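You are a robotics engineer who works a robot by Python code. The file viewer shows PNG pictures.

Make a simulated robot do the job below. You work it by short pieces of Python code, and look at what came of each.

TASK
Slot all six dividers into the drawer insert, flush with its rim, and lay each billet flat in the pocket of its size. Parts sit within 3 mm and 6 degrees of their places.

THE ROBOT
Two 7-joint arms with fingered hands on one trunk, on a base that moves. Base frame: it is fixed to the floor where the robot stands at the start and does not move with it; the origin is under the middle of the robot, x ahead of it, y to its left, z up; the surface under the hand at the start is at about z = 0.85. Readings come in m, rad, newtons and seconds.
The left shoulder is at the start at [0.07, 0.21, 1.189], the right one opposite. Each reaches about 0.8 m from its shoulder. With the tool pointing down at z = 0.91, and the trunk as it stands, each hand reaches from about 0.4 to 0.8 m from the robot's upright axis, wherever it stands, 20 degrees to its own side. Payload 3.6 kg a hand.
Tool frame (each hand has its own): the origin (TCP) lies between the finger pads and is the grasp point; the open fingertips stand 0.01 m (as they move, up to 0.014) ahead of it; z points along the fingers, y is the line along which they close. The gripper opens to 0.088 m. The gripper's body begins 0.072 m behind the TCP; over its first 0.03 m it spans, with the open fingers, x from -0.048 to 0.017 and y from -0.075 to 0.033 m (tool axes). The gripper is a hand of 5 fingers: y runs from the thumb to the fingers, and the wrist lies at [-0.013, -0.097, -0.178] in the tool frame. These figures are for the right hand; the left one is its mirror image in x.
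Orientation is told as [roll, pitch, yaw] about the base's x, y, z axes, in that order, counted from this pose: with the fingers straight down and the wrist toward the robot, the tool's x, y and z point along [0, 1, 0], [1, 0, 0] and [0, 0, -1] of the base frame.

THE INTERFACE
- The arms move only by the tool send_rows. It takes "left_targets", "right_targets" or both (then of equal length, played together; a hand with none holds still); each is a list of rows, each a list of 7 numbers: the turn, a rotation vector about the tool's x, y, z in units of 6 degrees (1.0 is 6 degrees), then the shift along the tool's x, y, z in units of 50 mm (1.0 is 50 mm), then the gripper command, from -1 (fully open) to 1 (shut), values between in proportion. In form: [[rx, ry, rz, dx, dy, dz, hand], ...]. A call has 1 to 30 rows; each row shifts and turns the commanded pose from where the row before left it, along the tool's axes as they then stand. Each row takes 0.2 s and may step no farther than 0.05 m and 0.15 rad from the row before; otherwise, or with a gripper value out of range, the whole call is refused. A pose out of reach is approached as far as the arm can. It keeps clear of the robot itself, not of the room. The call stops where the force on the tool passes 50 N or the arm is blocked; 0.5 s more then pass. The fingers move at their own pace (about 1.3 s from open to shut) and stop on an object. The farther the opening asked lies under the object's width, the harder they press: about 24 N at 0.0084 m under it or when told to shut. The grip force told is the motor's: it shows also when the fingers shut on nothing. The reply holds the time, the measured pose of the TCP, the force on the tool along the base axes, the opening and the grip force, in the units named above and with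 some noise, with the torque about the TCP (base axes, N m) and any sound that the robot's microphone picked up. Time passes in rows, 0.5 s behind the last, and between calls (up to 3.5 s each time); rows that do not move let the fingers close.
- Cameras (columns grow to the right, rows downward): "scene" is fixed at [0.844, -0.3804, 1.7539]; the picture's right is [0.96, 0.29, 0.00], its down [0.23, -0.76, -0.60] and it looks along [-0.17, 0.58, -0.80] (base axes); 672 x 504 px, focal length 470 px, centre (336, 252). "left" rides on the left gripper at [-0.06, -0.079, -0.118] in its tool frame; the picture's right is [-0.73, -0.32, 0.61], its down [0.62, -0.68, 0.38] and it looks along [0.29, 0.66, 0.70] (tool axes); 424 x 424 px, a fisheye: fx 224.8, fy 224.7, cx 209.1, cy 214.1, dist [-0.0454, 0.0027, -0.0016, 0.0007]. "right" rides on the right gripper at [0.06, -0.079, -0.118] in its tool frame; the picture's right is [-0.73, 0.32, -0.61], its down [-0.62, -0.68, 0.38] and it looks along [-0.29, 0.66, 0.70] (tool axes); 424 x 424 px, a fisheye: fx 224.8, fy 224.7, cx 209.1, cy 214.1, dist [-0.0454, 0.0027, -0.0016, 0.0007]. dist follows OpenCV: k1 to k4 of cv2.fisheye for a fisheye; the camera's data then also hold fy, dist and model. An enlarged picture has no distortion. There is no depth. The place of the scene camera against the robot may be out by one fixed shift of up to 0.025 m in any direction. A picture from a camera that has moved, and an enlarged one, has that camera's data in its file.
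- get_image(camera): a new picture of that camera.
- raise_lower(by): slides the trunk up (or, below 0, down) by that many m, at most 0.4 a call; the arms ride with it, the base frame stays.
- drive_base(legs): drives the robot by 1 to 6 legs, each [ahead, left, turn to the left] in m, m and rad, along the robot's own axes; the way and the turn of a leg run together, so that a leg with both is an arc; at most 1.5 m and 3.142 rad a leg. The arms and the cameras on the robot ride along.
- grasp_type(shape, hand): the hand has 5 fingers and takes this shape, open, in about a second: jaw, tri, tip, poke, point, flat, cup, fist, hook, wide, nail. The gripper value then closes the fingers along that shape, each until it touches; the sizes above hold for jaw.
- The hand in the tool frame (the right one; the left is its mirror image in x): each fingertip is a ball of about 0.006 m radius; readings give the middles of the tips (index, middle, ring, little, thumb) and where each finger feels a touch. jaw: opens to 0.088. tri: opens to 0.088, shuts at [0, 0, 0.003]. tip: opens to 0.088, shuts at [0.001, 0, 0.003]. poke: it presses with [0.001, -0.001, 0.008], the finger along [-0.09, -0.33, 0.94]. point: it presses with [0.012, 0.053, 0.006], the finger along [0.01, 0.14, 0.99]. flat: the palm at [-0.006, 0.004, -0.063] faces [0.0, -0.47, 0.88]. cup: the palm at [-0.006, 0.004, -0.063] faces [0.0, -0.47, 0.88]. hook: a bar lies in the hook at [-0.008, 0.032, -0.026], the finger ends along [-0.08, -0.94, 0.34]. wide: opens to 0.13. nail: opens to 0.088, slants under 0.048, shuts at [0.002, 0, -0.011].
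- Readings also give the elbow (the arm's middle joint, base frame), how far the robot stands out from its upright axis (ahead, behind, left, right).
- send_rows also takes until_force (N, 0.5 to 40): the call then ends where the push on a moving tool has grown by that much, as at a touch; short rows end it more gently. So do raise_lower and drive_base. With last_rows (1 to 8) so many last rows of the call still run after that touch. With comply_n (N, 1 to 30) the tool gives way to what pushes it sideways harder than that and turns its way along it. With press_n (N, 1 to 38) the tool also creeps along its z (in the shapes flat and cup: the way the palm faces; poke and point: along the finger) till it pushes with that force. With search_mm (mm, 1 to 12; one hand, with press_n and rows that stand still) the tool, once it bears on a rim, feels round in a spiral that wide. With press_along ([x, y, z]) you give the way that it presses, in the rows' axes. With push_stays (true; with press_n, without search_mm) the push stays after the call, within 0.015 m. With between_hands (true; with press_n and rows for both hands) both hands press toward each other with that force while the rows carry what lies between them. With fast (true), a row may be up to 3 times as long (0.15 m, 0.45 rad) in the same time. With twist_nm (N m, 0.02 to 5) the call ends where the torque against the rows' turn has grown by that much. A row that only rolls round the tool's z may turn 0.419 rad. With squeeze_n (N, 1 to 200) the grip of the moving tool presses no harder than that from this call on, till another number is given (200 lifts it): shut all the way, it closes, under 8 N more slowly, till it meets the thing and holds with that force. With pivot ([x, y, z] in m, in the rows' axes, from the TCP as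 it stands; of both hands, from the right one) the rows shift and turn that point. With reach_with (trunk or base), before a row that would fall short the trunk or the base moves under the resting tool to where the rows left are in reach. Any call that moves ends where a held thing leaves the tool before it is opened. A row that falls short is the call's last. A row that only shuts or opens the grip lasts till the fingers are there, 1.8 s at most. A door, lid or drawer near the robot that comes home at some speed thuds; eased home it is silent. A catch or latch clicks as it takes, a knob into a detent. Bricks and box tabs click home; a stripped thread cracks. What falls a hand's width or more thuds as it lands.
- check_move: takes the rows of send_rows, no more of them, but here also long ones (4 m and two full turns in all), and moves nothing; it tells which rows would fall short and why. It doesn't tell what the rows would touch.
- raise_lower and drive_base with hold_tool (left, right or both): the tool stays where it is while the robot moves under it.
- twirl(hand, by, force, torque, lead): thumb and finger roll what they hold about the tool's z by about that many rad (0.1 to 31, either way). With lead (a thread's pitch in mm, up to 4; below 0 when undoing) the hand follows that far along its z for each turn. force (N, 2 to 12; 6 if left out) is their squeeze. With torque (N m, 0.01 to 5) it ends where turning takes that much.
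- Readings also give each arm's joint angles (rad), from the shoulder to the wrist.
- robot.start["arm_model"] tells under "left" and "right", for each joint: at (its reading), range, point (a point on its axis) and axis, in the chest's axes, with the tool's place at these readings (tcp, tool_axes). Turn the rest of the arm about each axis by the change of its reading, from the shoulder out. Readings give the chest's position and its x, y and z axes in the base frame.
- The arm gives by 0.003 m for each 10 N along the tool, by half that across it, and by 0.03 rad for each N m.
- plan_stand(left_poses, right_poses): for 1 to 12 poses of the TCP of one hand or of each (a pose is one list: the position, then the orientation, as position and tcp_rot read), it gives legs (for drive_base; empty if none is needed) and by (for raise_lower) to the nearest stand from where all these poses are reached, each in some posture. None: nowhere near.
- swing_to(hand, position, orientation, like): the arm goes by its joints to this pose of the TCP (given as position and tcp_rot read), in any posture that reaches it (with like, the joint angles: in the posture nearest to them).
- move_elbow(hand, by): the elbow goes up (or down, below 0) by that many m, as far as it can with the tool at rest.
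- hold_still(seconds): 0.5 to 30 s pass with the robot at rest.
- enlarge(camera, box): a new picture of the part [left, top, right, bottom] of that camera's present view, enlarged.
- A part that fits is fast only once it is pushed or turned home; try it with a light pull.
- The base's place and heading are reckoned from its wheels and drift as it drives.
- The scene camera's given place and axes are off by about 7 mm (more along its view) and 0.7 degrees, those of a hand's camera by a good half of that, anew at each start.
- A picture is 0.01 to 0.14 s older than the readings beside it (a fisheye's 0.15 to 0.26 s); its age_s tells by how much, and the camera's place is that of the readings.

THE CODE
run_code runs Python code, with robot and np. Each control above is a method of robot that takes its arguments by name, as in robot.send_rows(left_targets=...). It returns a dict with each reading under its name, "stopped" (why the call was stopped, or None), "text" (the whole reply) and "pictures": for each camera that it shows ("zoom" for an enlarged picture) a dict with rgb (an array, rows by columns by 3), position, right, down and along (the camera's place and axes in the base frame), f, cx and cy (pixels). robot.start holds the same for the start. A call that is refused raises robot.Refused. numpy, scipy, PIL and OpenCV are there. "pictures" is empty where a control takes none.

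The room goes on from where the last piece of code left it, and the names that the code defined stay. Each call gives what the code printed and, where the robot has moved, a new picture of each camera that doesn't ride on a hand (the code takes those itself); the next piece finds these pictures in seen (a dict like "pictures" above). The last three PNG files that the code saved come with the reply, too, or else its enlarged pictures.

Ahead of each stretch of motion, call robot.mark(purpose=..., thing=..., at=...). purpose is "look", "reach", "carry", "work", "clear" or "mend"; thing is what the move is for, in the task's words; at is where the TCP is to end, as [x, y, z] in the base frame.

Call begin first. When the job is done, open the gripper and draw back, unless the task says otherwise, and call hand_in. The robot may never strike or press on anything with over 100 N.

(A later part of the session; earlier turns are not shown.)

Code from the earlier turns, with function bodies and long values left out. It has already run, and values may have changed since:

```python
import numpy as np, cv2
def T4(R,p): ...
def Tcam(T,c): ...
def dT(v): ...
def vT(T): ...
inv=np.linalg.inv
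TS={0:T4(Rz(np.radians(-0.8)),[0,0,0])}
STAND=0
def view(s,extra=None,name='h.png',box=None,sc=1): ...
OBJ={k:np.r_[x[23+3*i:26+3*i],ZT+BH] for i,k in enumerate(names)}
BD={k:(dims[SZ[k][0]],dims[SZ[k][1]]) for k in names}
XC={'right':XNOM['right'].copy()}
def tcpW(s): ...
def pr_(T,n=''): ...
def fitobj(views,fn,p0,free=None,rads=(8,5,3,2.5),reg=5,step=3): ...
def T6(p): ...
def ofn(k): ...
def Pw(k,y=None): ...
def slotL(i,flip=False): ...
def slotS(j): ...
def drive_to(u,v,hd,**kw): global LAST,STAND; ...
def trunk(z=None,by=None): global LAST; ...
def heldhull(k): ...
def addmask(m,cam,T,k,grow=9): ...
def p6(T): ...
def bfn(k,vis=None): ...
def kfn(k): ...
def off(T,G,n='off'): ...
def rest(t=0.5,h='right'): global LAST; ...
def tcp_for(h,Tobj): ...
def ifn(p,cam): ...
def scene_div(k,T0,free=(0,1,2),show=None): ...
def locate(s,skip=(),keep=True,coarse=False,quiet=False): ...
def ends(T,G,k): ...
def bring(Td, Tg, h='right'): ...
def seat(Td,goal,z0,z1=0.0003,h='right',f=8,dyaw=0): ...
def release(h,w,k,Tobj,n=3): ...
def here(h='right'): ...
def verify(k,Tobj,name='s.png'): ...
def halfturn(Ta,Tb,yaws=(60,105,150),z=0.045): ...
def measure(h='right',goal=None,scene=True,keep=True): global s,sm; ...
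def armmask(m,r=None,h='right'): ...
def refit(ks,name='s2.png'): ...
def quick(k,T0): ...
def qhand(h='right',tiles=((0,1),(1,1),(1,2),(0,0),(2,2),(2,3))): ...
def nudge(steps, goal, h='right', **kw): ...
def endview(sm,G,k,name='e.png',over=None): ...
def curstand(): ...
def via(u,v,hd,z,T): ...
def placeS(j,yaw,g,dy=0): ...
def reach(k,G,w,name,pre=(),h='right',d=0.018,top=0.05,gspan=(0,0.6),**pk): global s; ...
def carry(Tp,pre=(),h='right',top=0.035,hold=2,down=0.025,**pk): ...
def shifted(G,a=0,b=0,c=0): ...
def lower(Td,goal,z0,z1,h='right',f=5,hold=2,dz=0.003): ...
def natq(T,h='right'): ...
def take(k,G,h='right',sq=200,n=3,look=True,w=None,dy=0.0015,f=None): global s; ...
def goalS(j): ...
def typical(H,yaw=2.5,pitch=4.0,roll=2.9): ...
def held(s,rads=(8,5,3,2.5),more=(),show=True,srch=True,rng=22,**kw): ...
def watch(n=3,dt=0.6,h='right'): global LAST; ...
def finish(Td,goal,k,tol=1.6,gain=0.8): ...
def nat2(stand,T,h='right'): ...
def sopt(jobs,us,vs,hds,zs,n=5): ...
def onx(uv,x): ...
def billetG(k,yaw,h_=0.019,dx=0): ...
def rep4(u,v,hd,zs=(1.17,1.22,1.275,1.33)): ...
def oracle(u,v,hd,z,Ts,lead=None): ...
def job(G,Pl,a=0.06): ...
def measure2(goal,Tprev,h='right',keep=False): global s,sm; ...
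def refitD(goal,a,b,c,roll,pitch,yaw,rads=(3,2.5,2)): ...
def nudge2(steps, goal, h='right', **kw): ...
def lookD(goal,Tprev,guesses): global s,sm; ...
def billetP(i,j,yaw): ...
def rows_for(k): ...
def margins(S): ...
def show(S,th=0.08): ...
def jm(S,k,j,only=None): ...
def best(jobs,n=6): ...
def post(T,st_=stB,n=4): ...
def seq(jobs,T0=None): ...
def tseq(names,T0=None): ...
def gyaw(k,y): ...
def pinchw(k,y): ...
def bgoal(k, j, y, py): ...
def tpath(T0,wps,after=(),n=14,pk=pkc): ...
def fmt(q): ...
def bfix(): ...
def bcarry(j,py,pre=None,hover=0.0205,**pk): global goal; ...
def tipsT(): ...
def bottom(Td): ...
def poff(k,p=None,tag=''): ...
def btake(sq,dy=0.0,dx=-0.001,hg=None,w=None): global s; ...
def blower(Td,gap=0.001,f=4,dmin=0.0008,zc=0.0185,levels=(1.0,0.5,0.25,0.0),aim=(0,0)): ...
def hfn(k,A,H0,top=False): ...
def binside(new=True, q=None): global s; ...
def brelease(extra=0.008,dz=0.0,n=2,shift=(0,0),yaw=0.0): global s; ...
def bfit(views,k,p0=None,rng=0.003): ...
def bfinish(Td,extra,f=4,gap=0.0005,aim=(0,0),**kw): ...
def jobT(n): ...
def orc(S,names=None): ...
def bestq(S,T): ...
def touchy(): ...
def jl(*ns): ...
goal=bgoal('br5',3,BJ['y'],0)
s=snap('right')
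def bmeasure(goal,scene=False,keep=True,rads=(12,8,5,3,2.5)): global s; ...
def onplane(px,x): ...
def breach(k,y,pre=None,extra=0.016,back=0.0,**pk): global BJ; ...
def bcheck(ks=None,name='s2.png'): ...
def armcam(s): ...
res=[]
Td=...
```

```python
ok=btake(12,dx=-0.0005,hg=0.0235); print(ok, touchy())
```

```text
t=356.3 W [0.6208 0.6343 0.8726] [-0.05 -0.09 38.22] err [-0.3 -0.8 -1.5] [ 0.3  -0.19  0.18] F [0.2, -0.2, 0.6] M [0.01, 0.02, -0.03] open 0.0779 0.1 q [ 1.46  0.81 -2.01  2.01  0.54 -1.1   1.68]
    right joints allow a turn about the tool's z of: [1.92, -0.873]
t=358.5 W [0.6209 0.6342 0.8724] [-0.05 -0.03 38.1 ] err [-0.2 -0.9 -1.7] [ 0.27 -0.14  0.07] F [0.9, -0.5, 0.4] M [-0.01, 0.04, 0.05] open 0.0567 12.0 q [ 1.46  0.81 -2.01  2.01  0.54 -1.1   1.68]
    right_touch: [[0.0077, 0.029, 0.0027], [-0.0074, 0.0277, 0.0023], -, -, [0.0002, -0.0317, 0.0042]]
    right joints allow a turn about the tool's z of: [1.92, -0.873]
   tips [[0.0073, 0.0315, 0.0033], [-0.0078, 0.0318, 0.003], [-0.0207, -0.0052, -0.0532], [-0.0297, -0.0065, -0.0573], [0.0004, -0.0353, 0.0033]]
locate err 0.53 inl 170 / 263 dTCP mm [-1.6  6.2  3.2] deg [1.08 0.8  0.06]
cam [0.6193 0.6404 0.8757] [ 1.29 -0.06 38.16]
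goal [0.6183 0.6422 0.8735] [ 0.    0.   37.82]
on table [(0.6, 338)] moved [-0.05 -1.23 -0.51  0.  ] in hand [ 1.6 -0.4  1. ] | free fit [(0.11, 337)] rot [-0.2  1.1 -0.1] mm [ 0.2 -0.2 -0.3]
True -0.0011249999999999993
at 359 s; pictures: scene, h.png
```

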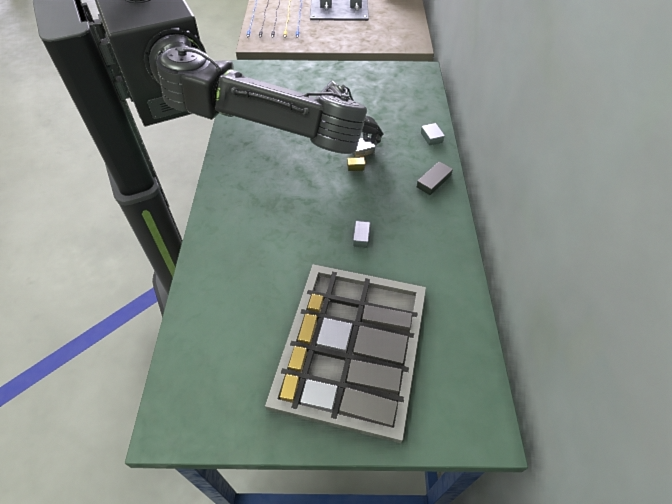

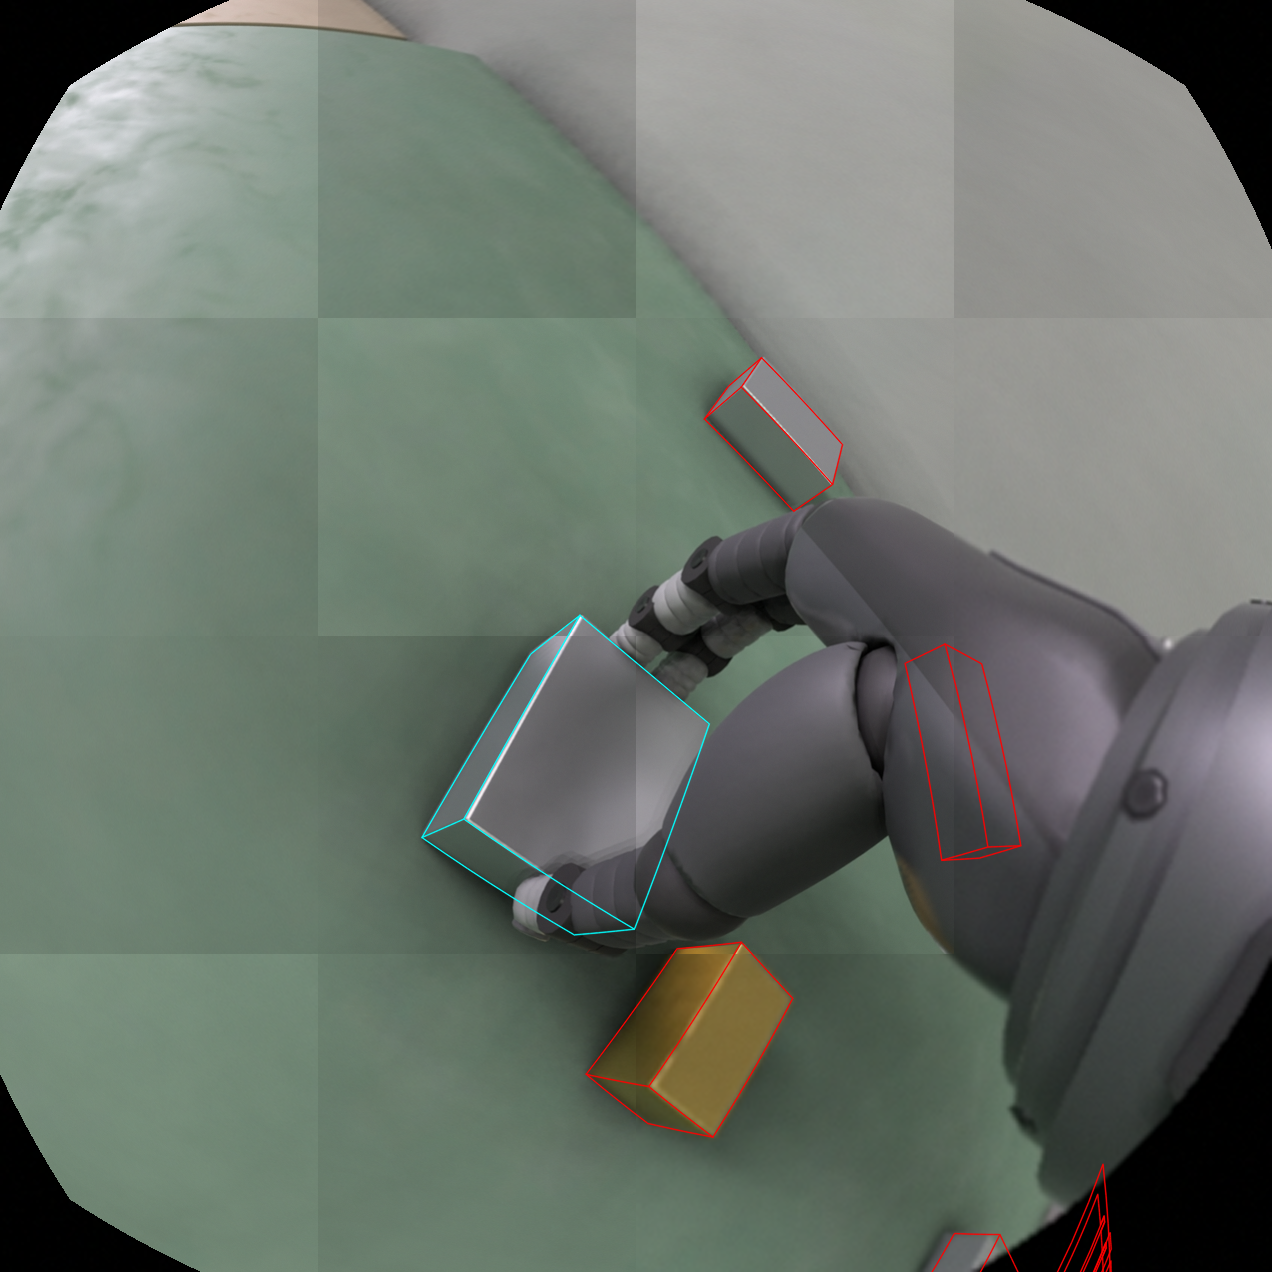

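```python
def armfix(w=0.5):
    # blend camera-located height/tilt with the arm's own, keep the billet's picture position
    k=BJ['k']; Al=tcpW(s); Aa=TS[STAND]@s['tcp']; Hl=inv(Al)@T6(OBJ[k]) if 'H0' not in BJ else BJ['H0']
    Aa=Aa.copy(); Aa[:2,3]=Al[:2,3]; A=Al@dT(vT(inv(Al)@Aa)*w); s['cam']=Tcam(A@XC['right'],s['rep'])
    res=[]
    for dx in (-0.002,0,0.002):
        for dy in (-0.002,0,0.002):
            p0=p6(A@T4(np.eye(3),[dx,dy,0])@Hl)[:4]; p0[3]=OBJ[k][3]; p0[2]=p6(Al@Hl)[2]
            p,e=fitobj([s],ofn(k),p0,[0,1,2],rads=(8,5,3,2.5),step=2); res.append((e[0][1]/(0.4+e[0][0]),p))
    OBJ[k]=max(res,key=lambda t:t[0])[1]; pr_(A,'cam'); bfix(); print('touch y',round(touchy()*1e3,1))
c_=s['cam']; H_=BJ['H0'].copy(); armfix(1.0); s['cam']=c_; BJ['H0']=H_; armfix(0.55)
```

```text
cam [0.6193 0.6404 0.8724] [-0.05 -0.03 38.1 ]
on table [(0.53, 337)] moved [ 0.02 -0.01 -0.01  0.  ] in hand [ 2.4 -1.7 -2.3] | free fit [(0.11, 335)] rot [-0.2 -0.2 -0.2] mm [-0.7  1.2  3.2]
touch y -1.1
cam [0.6193 0.6404 0.8739] [ 0.55 -0.04 38.13]
on table [(0.26, 338)] moved [ 0.  0. -0.  0.] in hand [ 2.1 -1.2 -0.8] | free fit [(0.11, 338)] rot [-0.2  0.4 -0. ] mm [-0.4  0.6  1.5]
touch y -1.1
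at 359 s; pictures: none, as the robot has not moved
```

```python
if bcarry(1,0): Td=bmeasure(goal); b=bottom(Td)
```

```text
rows 26
t=364.9 W [ 0.7211 -0.0237  0.8986] [ 0.42 -0.08  3.84] err [ 0.7 -0.9 -0.9] [-0.13 -0.04 -0.01] F [-0.2, 0.0, -2.6] M [0.0, 0.02, 0.02] open 0.0575 12.0 q [ 1.54  2.26 -2.05  1.46  1.89 -0.44 -0.34]
    right_touch: [[0.0069, 0.0292, 0.0034], [-0.0072, 0.0282, 0.0033], -, -, [-0.0009, -0.0313, 0.004]]
    right joints allow a turn about the tool's z of: [0.0, -1.047]
locate err 0.57 inl 1420 / 2563 dTCP mm [-1.4 -0.2  1.9] deg [-0.12  0.05 -0.06]
  5dof [(0.12, 228)] rot [-0.   1.7 -0.4] mm [-1.5  0.3  2.2]
  6dof [(0.12, 342)] rot [ 0.2  1.4 -0.4] mm [-1.1 -0.2  0.8]
hand cam mm [-0.64 -2.52 19.93] deg [1.35 0.09 0.31]
cam [ 0.7197 -0.0239  0.9005] [ 0.31 -0.02  3.78]
   bottom (insert x,y) mm [-0.68 -1.94] height 19.9 tips over rim 19.1
at 365 s; pictures: scene, h.png
```

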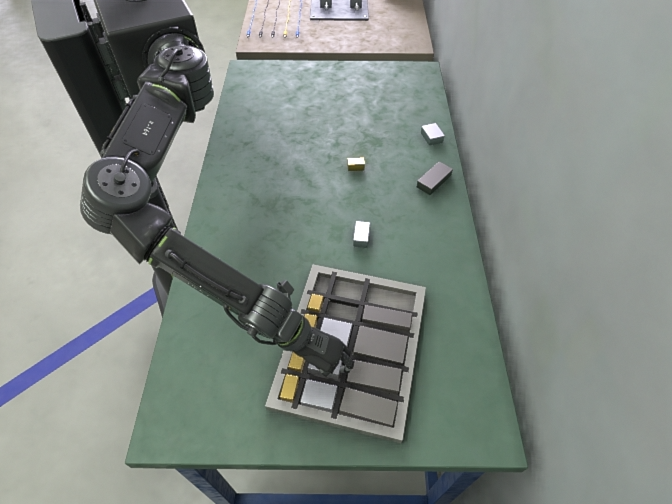

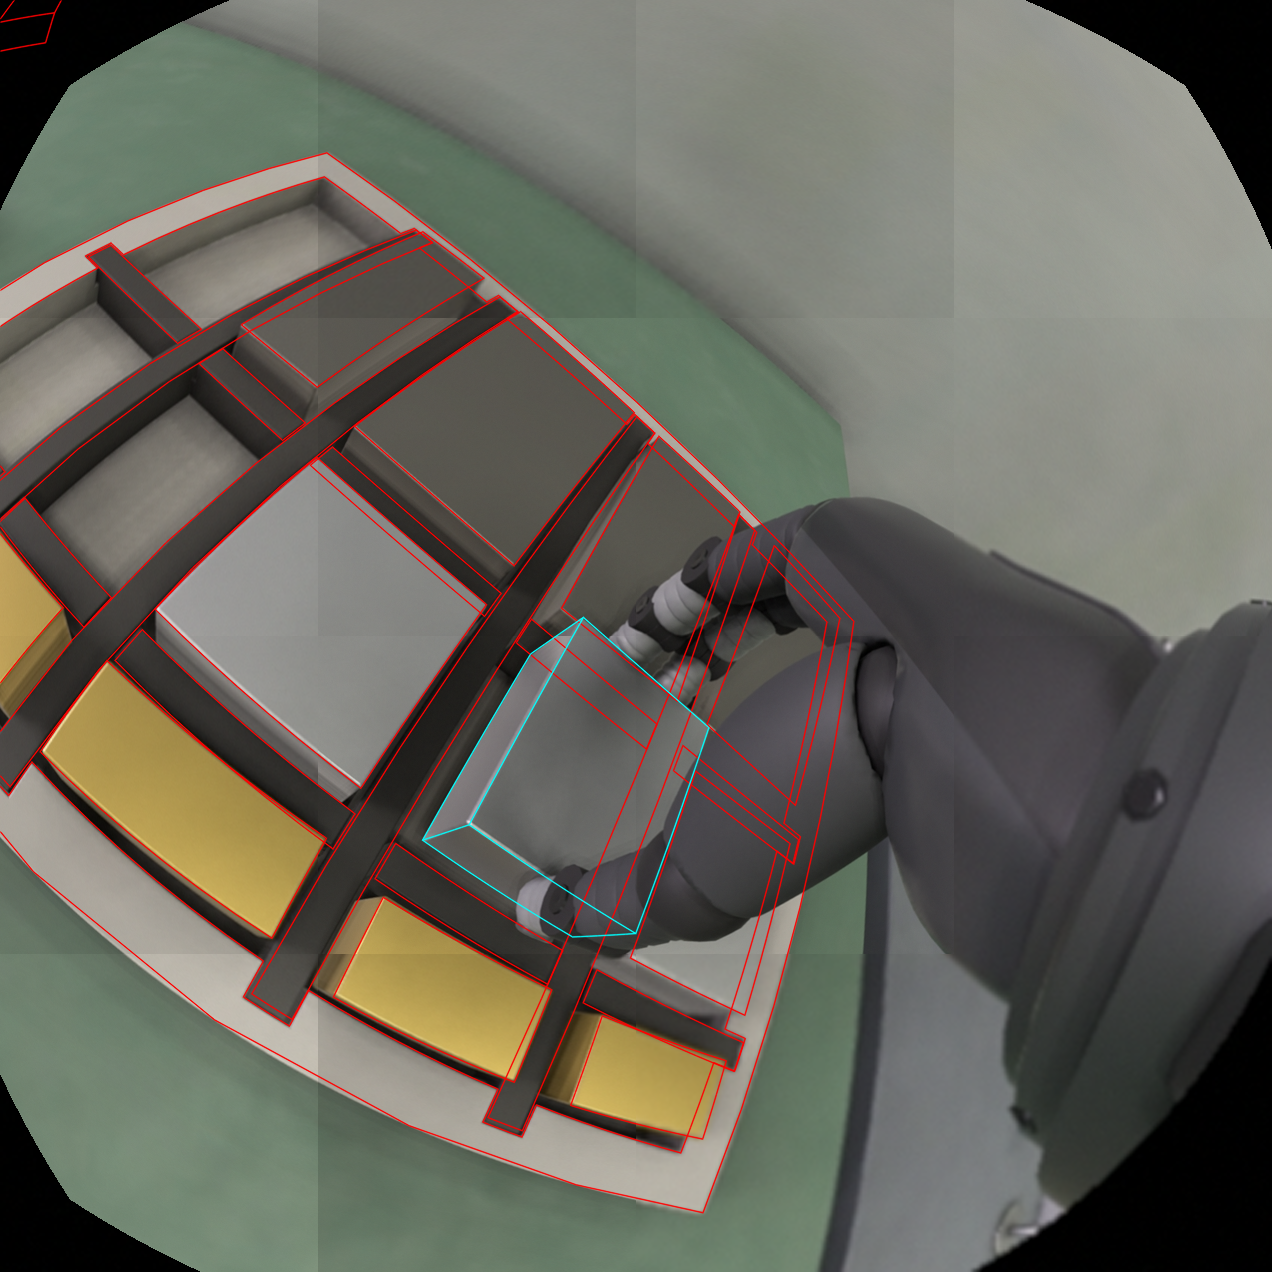

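```python
print(bfinish(Td,0.0005,f=4,gap=0.0015,aim=(-0.0003,0)))
```

```text
level 1.0 drop mm 3.4
t=366.5 W [ 0.7216 -0.0204  0.8827] [-0.61 -0.19  3.78] err [ 1.  -0.2 -0.3] [ 0.19 -0.06  0.25] F [-0.5, 0.3, -1.5] M [-0.01, 0.03, 0.02] open 0.0575 12.3 q [ 1.55  2.24 -2.11  1.46  1.86 -0.38 -0.31]
    right_touch: [[0.0071, 0.0288, 0.0039], [-0.0078, 0.0278, 0.0033], -, -, [-0.0006, -0.0307, 0.0031]]
    right joints allow a turn about the tool's z of: [0.0, -1.222]
locate err 0.62 inl 1396 / 2572 dTCP mm [-1.8  1.5  1.6] deg [ 0.   -0.02  0.05]
 unchanged:   bottom (insert x,y) mm [-0.21  2.69] height 3.8 tips over rim 2.9
  top fit [(0.07, 147)] rot [ 0.   0.3 -0.4] mm [-1.6  0.1  1.2]
   mm [-0.26  2.39  4.05] deg [-0.89 -0.13  0.34]
   bottom (insert x,y) mm [-0.2  2. ] height 4.0 tips over rim 2.9
   bottom (insert x,y) mm [-0.21  2.69] height 3.8 tips over rim 2.9
t=367.4 W [ 0.7213 -0.0222  0.8822] [-0.61 -0.19  3.78] err [ 0.7 -0.3 -0.7] [ 0.19 -0.06  0.25] F [-0.3, -0.6, -0.1] M [0.0, 0.01, -0.01] open 0.0615 0.0 q [ 1.55  2.25 -2.11  1.46  1.87 -0.38 -0.32]
    right_touch: [-, -, -, -, [-0.0006, -0.0331, 0.0028]]
    right joints allow a turn about the tool's z of: [0.0, -1.222]
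   tips [[0.0085, 0.0346, 0.0041], [-0.0079, 0.0341, 0.005], [-0.0003, -0.0377, 0.003]]
locate err 0.61 inl 1433 / 2590 dTCP mm [-2.2  1.6  1. ] deg [-0.04 -0.01  0.02]
   al1 [(0.06, 144)] off (insert x,y) mm [0.33 0.21] yaw 0.72
True
at 367 s; pictures: scene, h2.png
```

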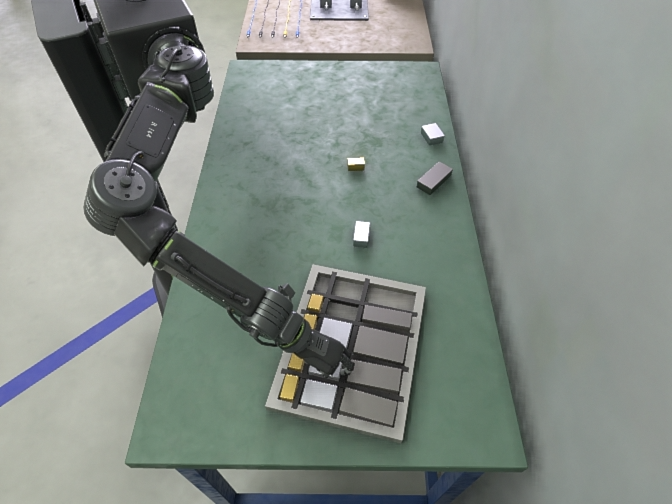

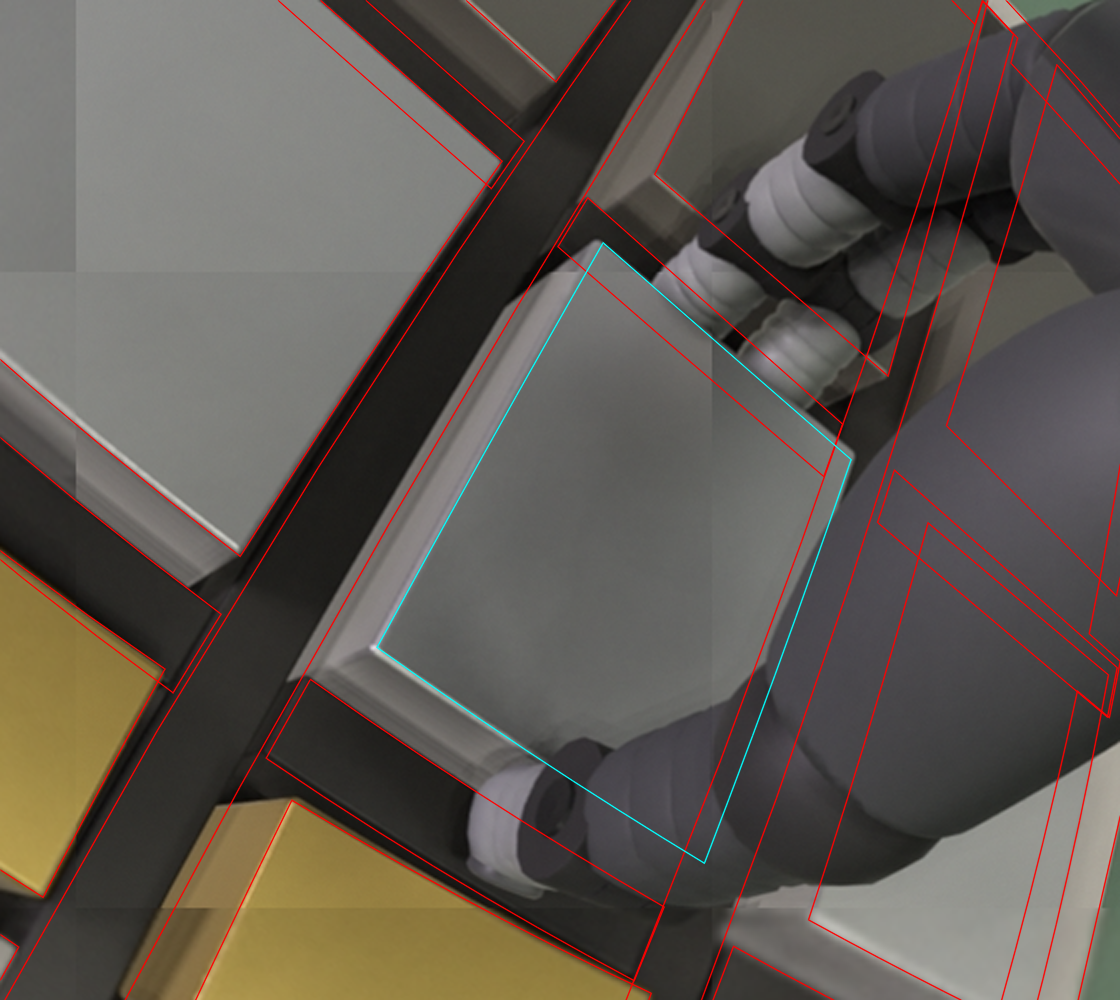

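```python
print(breach('br1',111)); bcheck(['br3','al1','st1','al3','al4']);
```

```text
t=372.6 W [0.6191 0.5669 0.8892] [ -0.2   -0.07 111.38] err [ 0.1 -0.7 -1.8] [ 0.14 -0.16  0.13] F [-0.4, 0.3, 0.2] M [-0.01, 0.02, 0.01] open 0.0415 0.0 q [ 1.34  1.15 -1.78  1.88  1.76 -0.64 -0.7 ]
    right joints allow a turn about the tool's z of: [0.175, -2.618]
   tips [[0.0068, 0.0264, 0.0028], [-0.0074, 0.0273, 0.0028], [-0.021, -0.0055, -0.0468], [-0.0302, -0.0072, -0.0517], [-0.0001, -0.027, 0.002]]
locate err 0.33 inl 157 / 213 dTCP mm [-2.2  6.6  1.9] deg [ 0.03 -0.05 -0.14]
cam [0.6169 0.5735 0.8911] [ -0.25  -0.09 111.25]
goal [0.619  0.5675 0.873 ] [  0.     0.   111.25]
object moved [-0.    0.02  0.14  0.  ] [(0.25, 189)]
True
insert shift [-0.09  0.06 -0.    0.  ] [(0.14, 2064)]
   br3 [(0.35, 189)] off (insert x,y) mm [-1.1 -0.2] yaw 2.01
   al1 [(0.31, 298)] off (insert x,y) mm [-1.31  0.44] yaw 1.07
   st1 [(0.21, 424)] off (insert x,y) mm [-0.65  0.46] yaw 2.18
   al3 [(0.31, 317)] off (insert x,y) mm [0.88 0.05] yaw 0.94
   al4 [(0.24, 313)] off (insert x,y) mm [-0.81 -0.21] yaw -0.13
at 373 s; pictures: scene, h.png, s2.png
```

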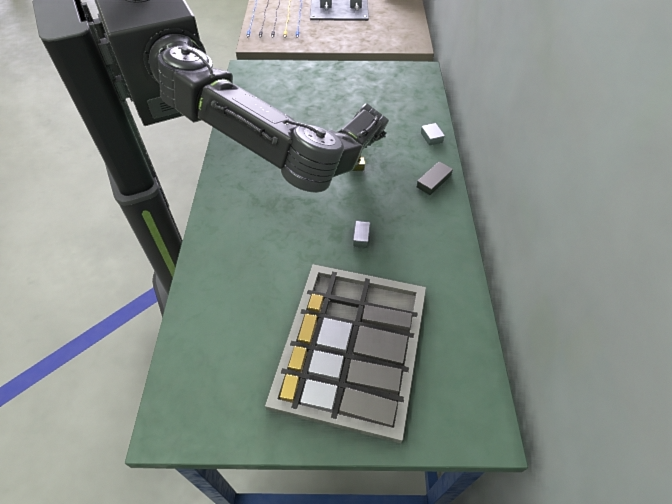

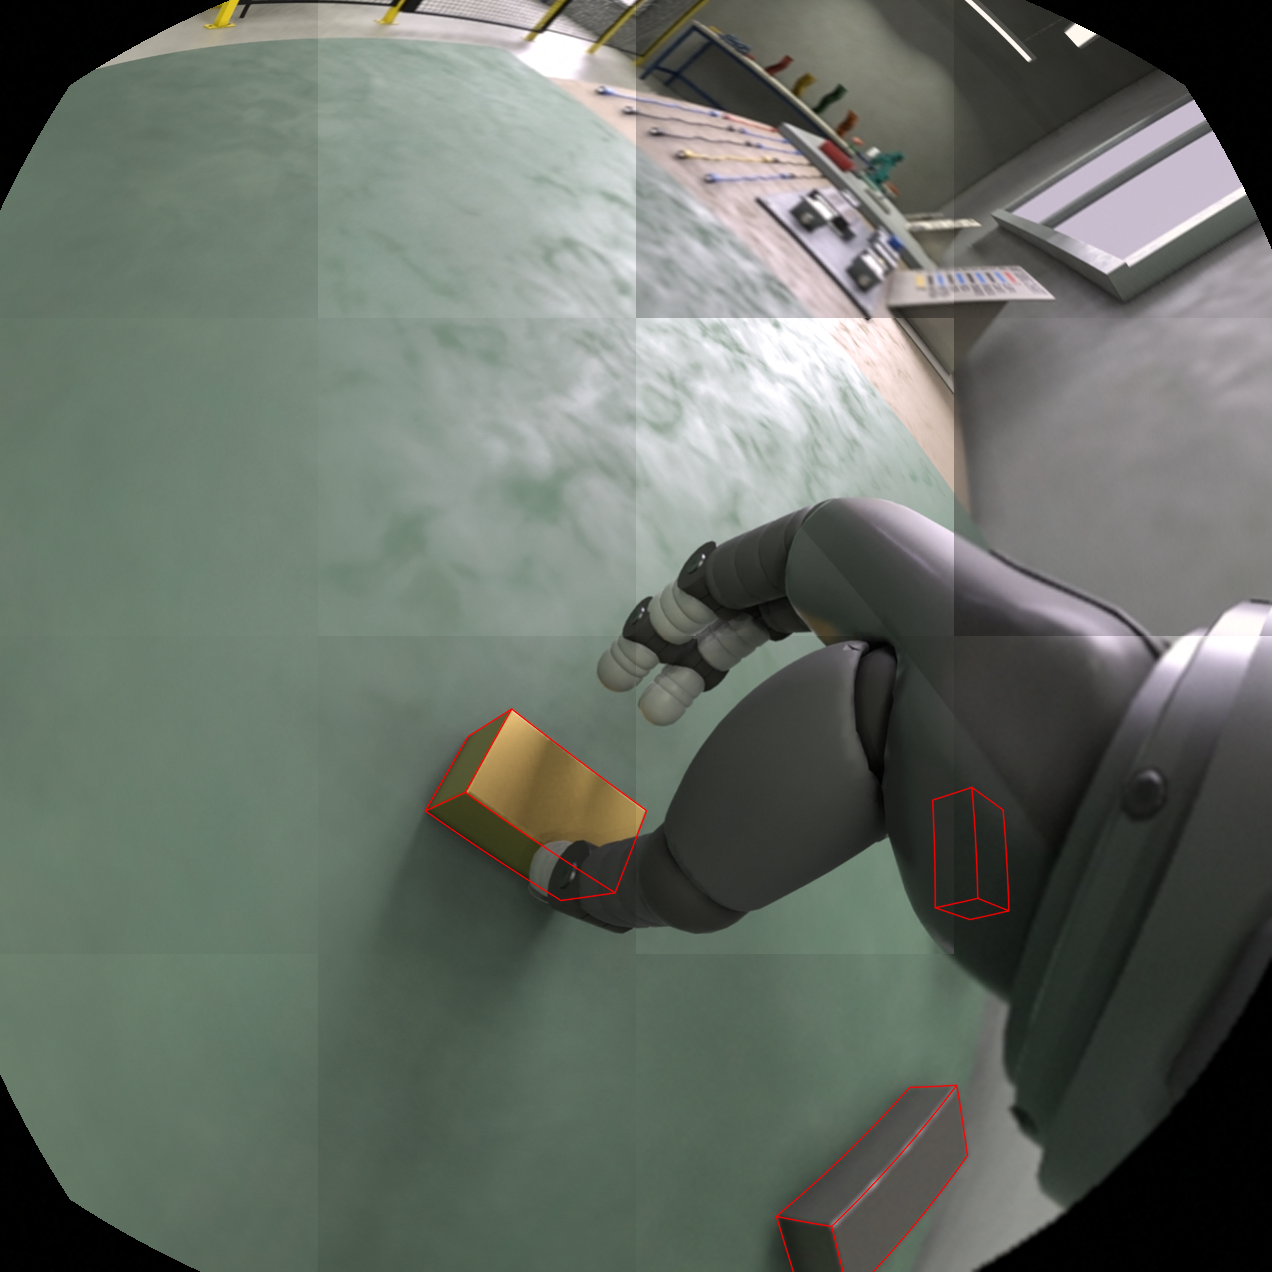

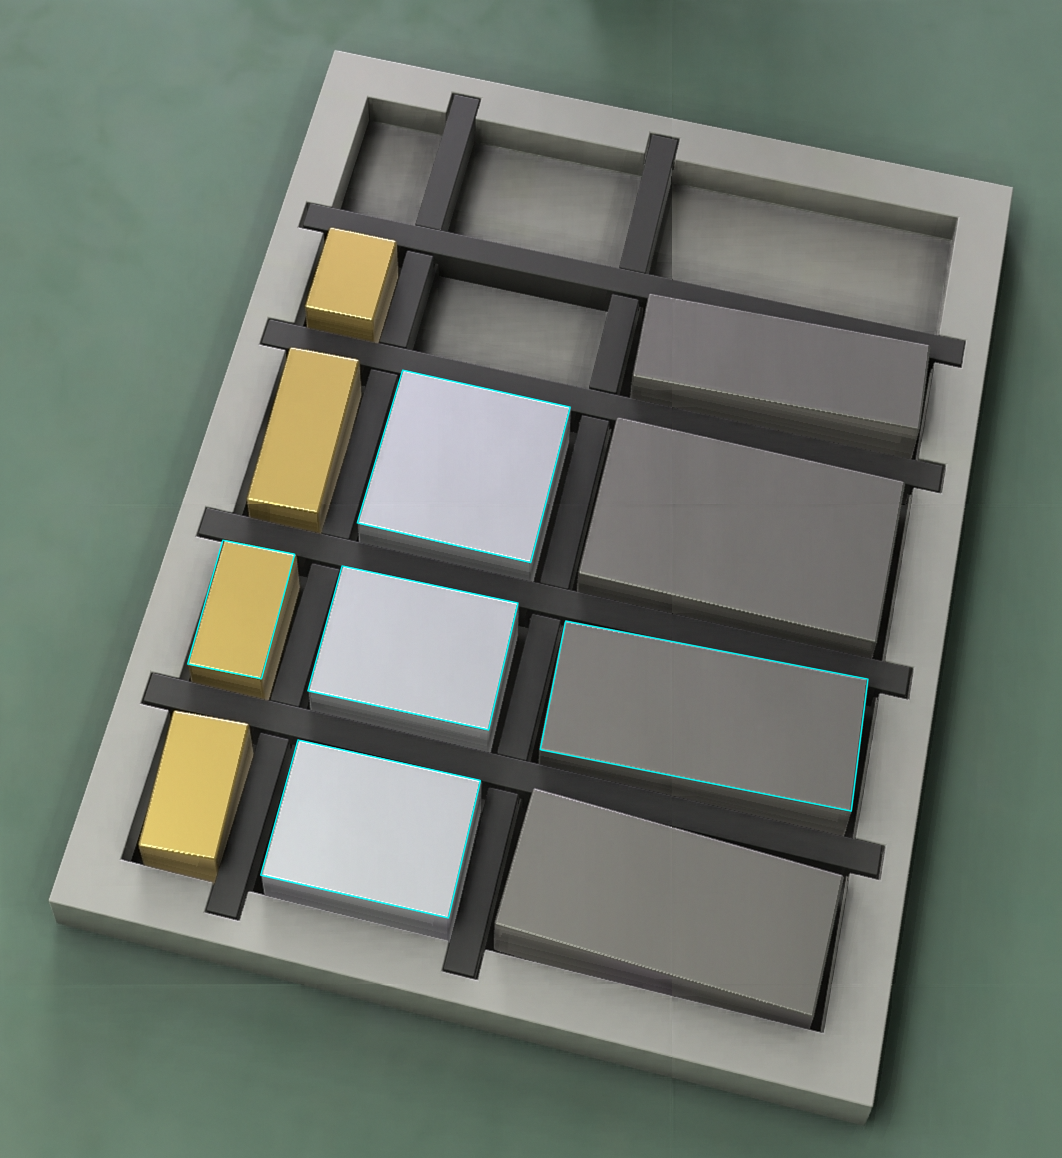

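```python
ok=btake(12,dx=-0.0005,hg=0.0235); print(ok, touchy())
```

```text
t=374.0 W [0.621  0.5612 0.8731] [  0.38   0.33 111.55] err [-0.5 -0.6 -0.3] [-0.27  0.03  0.15] F [-0.3, 0.2, 0.0] M [0.0, 0.0, -0.03] open 0.0415 0.0 q [ 1.3   1.15 -1.78  1.84  1.79 -0.62 -0.76]
    right joints allow a turn about the tool's z of: [0.175, -2.618]
t=375.7 W [0.6213 0.5613 0.8727] [  0.38   0.21 111.55] err [-0.2 -0.5 -0.7] [-0.16  0.07  0.15] F [-0.5, 0.4, 0.9] M [0.02, 0.04, 0.04] open 0.0209 12.4 q [ 1.3   1.15 -1.78  1.84  1.79 -0.62 -0.76]
    right_touch: [[0.0068, 0.0127, 0.0029], [-0.0066, 0.013, 0.0025], -, -, [0.0001, -0.012, 0.0021]]
    right joints allow a turn about the tool's z of: [0.175, -2.618]
   tips [[0.0072, 0.0162, 0.0036], [-0.0071, 0.0171, 0.0036], [-0.0206, -0.0065, -0.0518], [-0.0296, -0.007, -0.0566], [-0.0002, -0.0159, 0.0026]]
locate err 0.24 inl 106 / 115 dTCP mm [-3.   4.7  9.4] deg [ 0.82  1.9  -0.11]
cam [0.6183 0.566  0.8821] [  1.84  -1.25 111.43]
goal [0.6194 0.5677 0.8735] [  0.    0.  111.4]
on table [(0.41, 155)] moved [-1.36  4.17 -0.31  0.  ] in hand [-1.7  5.4  7.4] | free fit [(0.12, 181)] rot [-0.9  2.  -0.4] mm [ 0.7 -3.3 -5.8]
True 0.0009750000000000001
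at 376 s; pictures: scene, h.png
```

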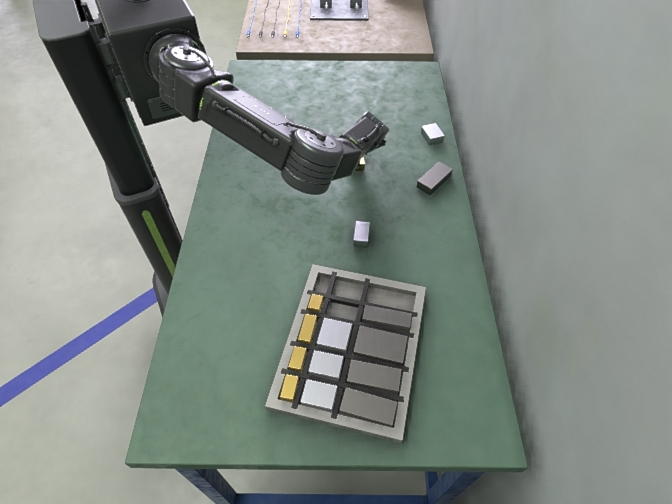

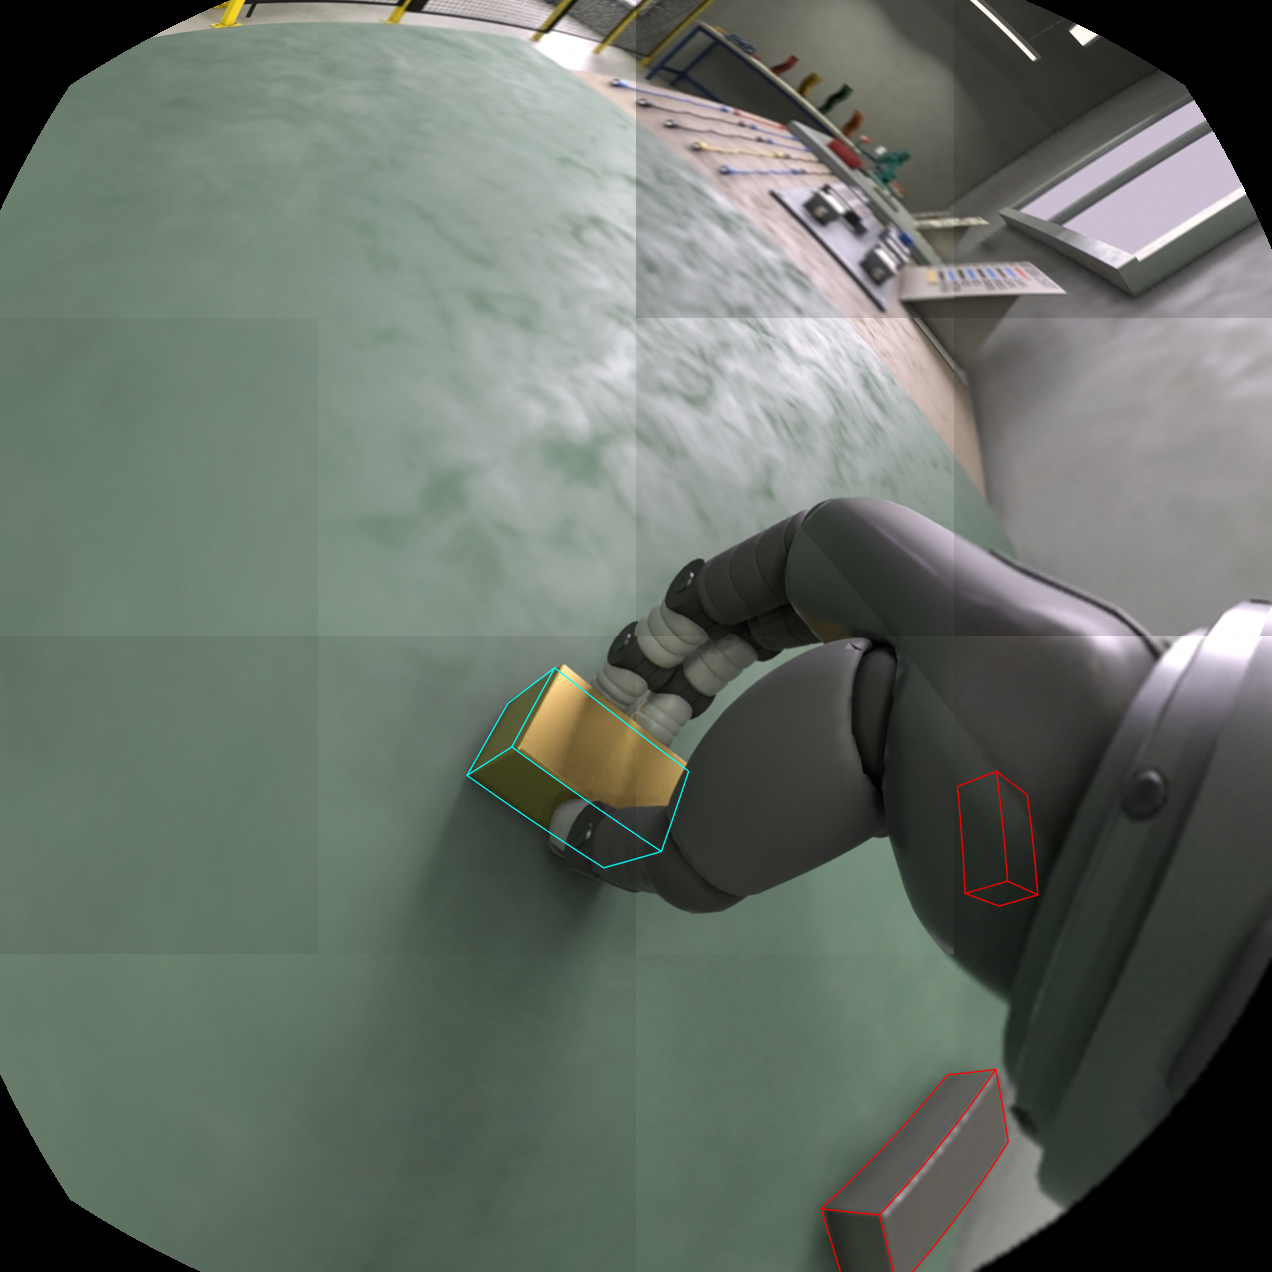

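```python
def armfix2(d):
    k=BJ['k']; A=(TS[STAND]@s['tcp']).copy(); A[:3,3]+=np.array(d)*1e-3; s['cam']=Tcam(A@XC['right'],s['rep']); res=[]
    for dx in (-0.002,0,0.002,0.004):
        for dy in (-0.002,0,0.002):
            p0=np.array(OBJ[k]).copy(); p0[:2]=(A@np.array([dx,dy,0,1]))[:2]
            p,e=fitobj([s],ofn(k),p0,[0,1,2],rads=(8,5,3,2.5),step=2); res.append((e[0][1]/(0.4+e[0][0]),p))
    OBJ[k]=max(res,key=lambda t:t[0])[1]; pr_(A,'cam'); bfix(); print('touch y',round(touchy()*1e3,1))
armfix2((-2.2,6.6,1.9)); armfix2((-2.2,6.6,1.5))
fn,pose=hfn('br1',tcpW(s),BJ['H0']); view(s,fn(np.zeros(6),s['cam'])(np.zeros(6)),box=(280,500,840,1000),sc=2)
```

```text
cam [0.6191 0.5679 0.8746] [  0.38   0.21 111.55]
on table [(0.23, 206)] moved [-0.  0.  0.  0.] in hand [-0.5  1.3 -0.1] | free fit [(0.25, 210)] rot [0.1 0.5 0.3] mm [ 0.3 -0.5 -0.7]
touch y 1.0
cam [0.6191 0.5679 0.8742] [  0.38   0.21 111.55]
on table [(0.23, 206)] moved [0. 0. 0. 0.] in hand [-0.4  1.1 -0.5] | free fit [(0.25, 210)] rot [0.1 0.5 0.2] mm [ 0.2 -0.3 -0.3]
touch y 1.0
at 376 s; pictures: h.png
```

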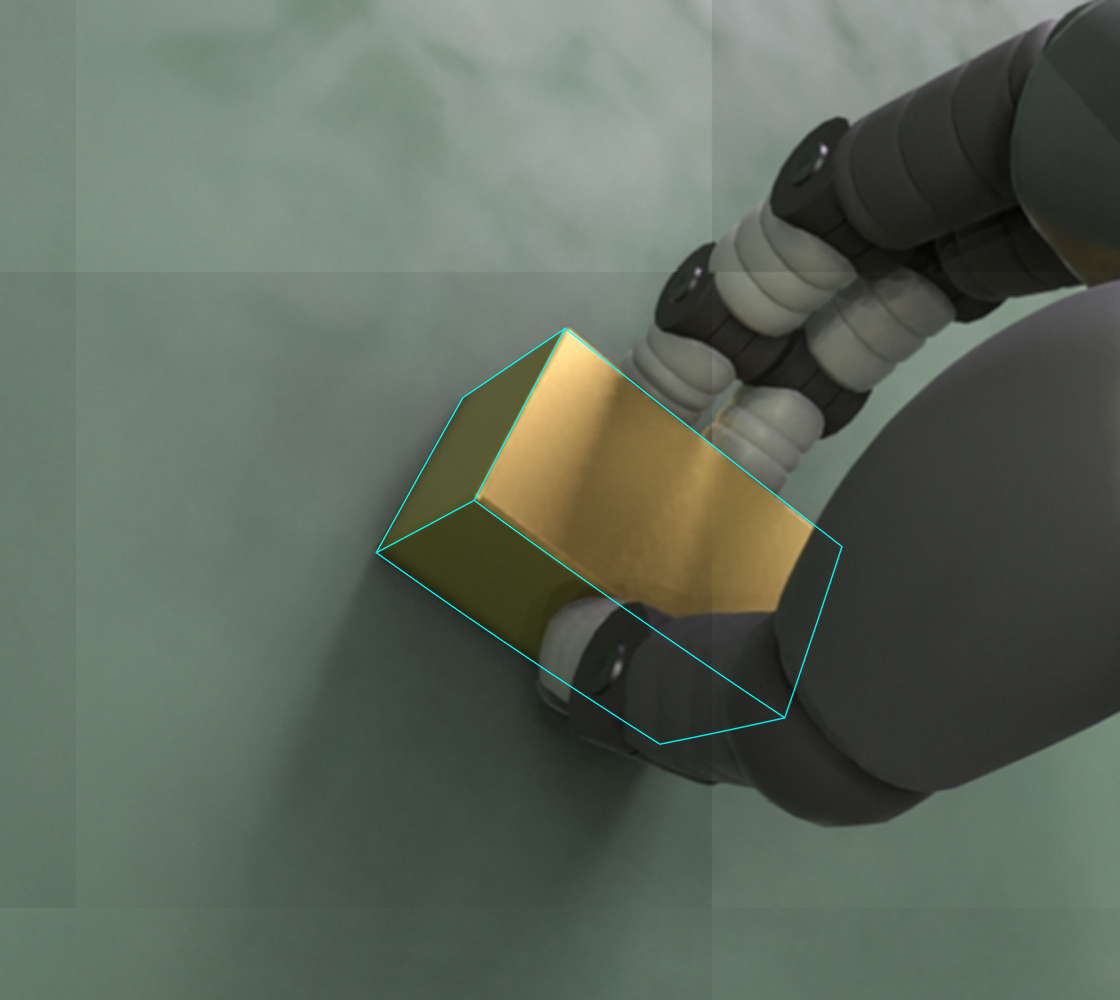

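```python
if bcarry(4,0): Td=bmeasure(goal); b=bottom(Td)
```

```text
rows 22
t=381.3 W [0.6485 0.1637 0.9   ] [0.37 0.15 3.04] err [-0.5 -1.2  0.1] [-0.01 -0.06  0.3 ] F [-0.6, 0.3, -2.2] M [-0.01, 0.03, 0.02] open 0.0202 12.3 q [ 1.5   2.38 -2.1   2.25  0.61 -0.65  1.04]
    right_touch: [[0.0067, 0.013, 0.0033], [-0.007, 0.0126, 0.0037], -, -, [-0.0003, -0.0116, 0.0018]]
    right joints allow a turn about the tool's z of: [1.92, -5.585]
locate err 0.41 inl 739 / 1054 dTCP mm [-1.5  2.1  1.2] deg [-0.03 -0.1   0.04]
  5dof [(0.21, 139)] rot [2.1 2.  1. ] mm [-0.3  0.   0.8]
  6dof [(0.2, 209)] rot [1.9 1.3 0.8] mm [-0.1 -0.3  0.1]
hand cam mm [-0.66 -1.84 21.25] deg [-1.85  1.64 -0.58]
cam [0.6471 0.1658 0.9012] [0.33 0.06 3.07]
   bottom (insert x,y) mm [-2.64  1.37] height 21.3 tips over rim 20.4
at 381 s; pictures: scene, h.png
```

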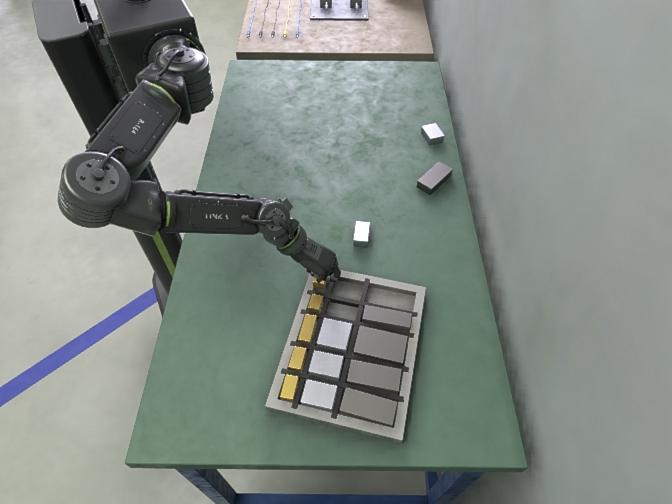

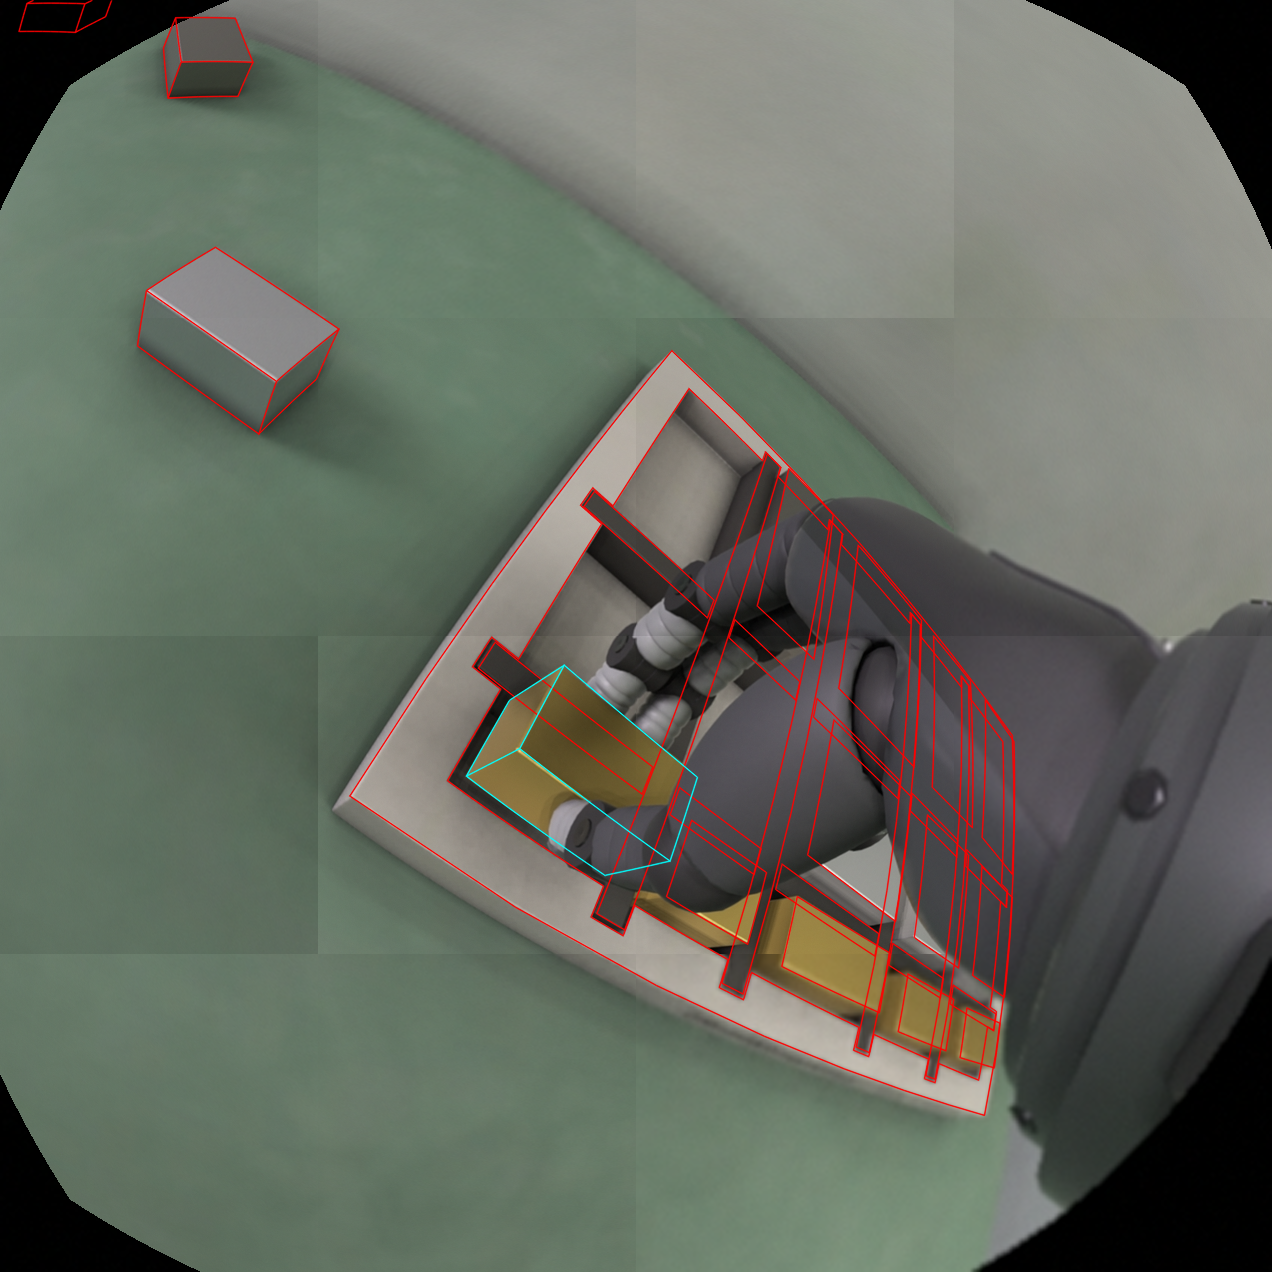

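```python
print(bfinish(Td,0.003,f=4,gap=0.002,aim=(0.0,0)))
```

```text
level 1.0 drop mm 3.5
t=383.0 W [0.6509 0.1634 0.8811] [-1.18 -1.74  3.67] err [-0.  -0.9 -0.9] [ 0.1  -0.1   0.32] F [1.3, -1.0, -0.3] M [-0.01, 0.06, 0.02] open 0.0202 12.0 q [ 1.59  2.37 -2.2   2.22  0.48 -0.65  1.08]
    right_touch: [[0.0069, 0.0128, 0.0031], [-0.0068, 0.0123, 0.0025], -, -, [0.0015, -0.0129, 0.003]]
    right joints allow a turn about the tool's z of: [0.698, -5.585]
locate err 0.37 inl 660 / 943 dTCP mm [-1.1  3.7  1.7] deg [-0.06  0.05 -0.  ]
 unchanged:   bottom (insert x,y) mm [0.87 1.84] height 2.9 tips over rim 2.4
  top fit [(0.06, 71)] rot [2.  0.8 1. ] mm [-0.4 -0.1  0.3]
   mm [-1.68  0.92  3.04] deg [-0.1  -0.78 -0.13]
   bottom (insert x,y) mm [0.87 1.34] height 3.0 tips over rim 2.4
   bottom (insert x,y) mm [0.87 1.84] height 2.9 tips over rim 2.4
t=384.8 W [0.6511 0.1623 0.882 ] [-1.12 -1.51  3.55] err [ 0.7 -0.8 -0. ] [0.15 0.13 0.21] F [-0.5, 0.4, 0.4] M [-0.01, 0.0, 0.02] open 0.0279 0.0 q [ 1.54  2.36 -2.18  2.22  0.46 -0.63  1.13]
    right_touch: [-, -, -, -, [0.004, -0.0238, 0.01]]
    right joints allow a turn about the tool's z of: [0.698, -5.585]
   tips [[0.0085, 0.019, 0.0031], [-0.0063, 0.0181, 0.003], [0.0012, -0.0209, 0.0021]]
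locate err 0.42 inl 673 / 993 dTCP mm [-2.2  2.9  0.6] deg [-0.07 -0.16  0.08]
   br1 [(0.06, 79)] off (insert x,y) mm [0.83 1.  ] yaw -1.78
True
at 385 s; pictures: scene, h2.png
```

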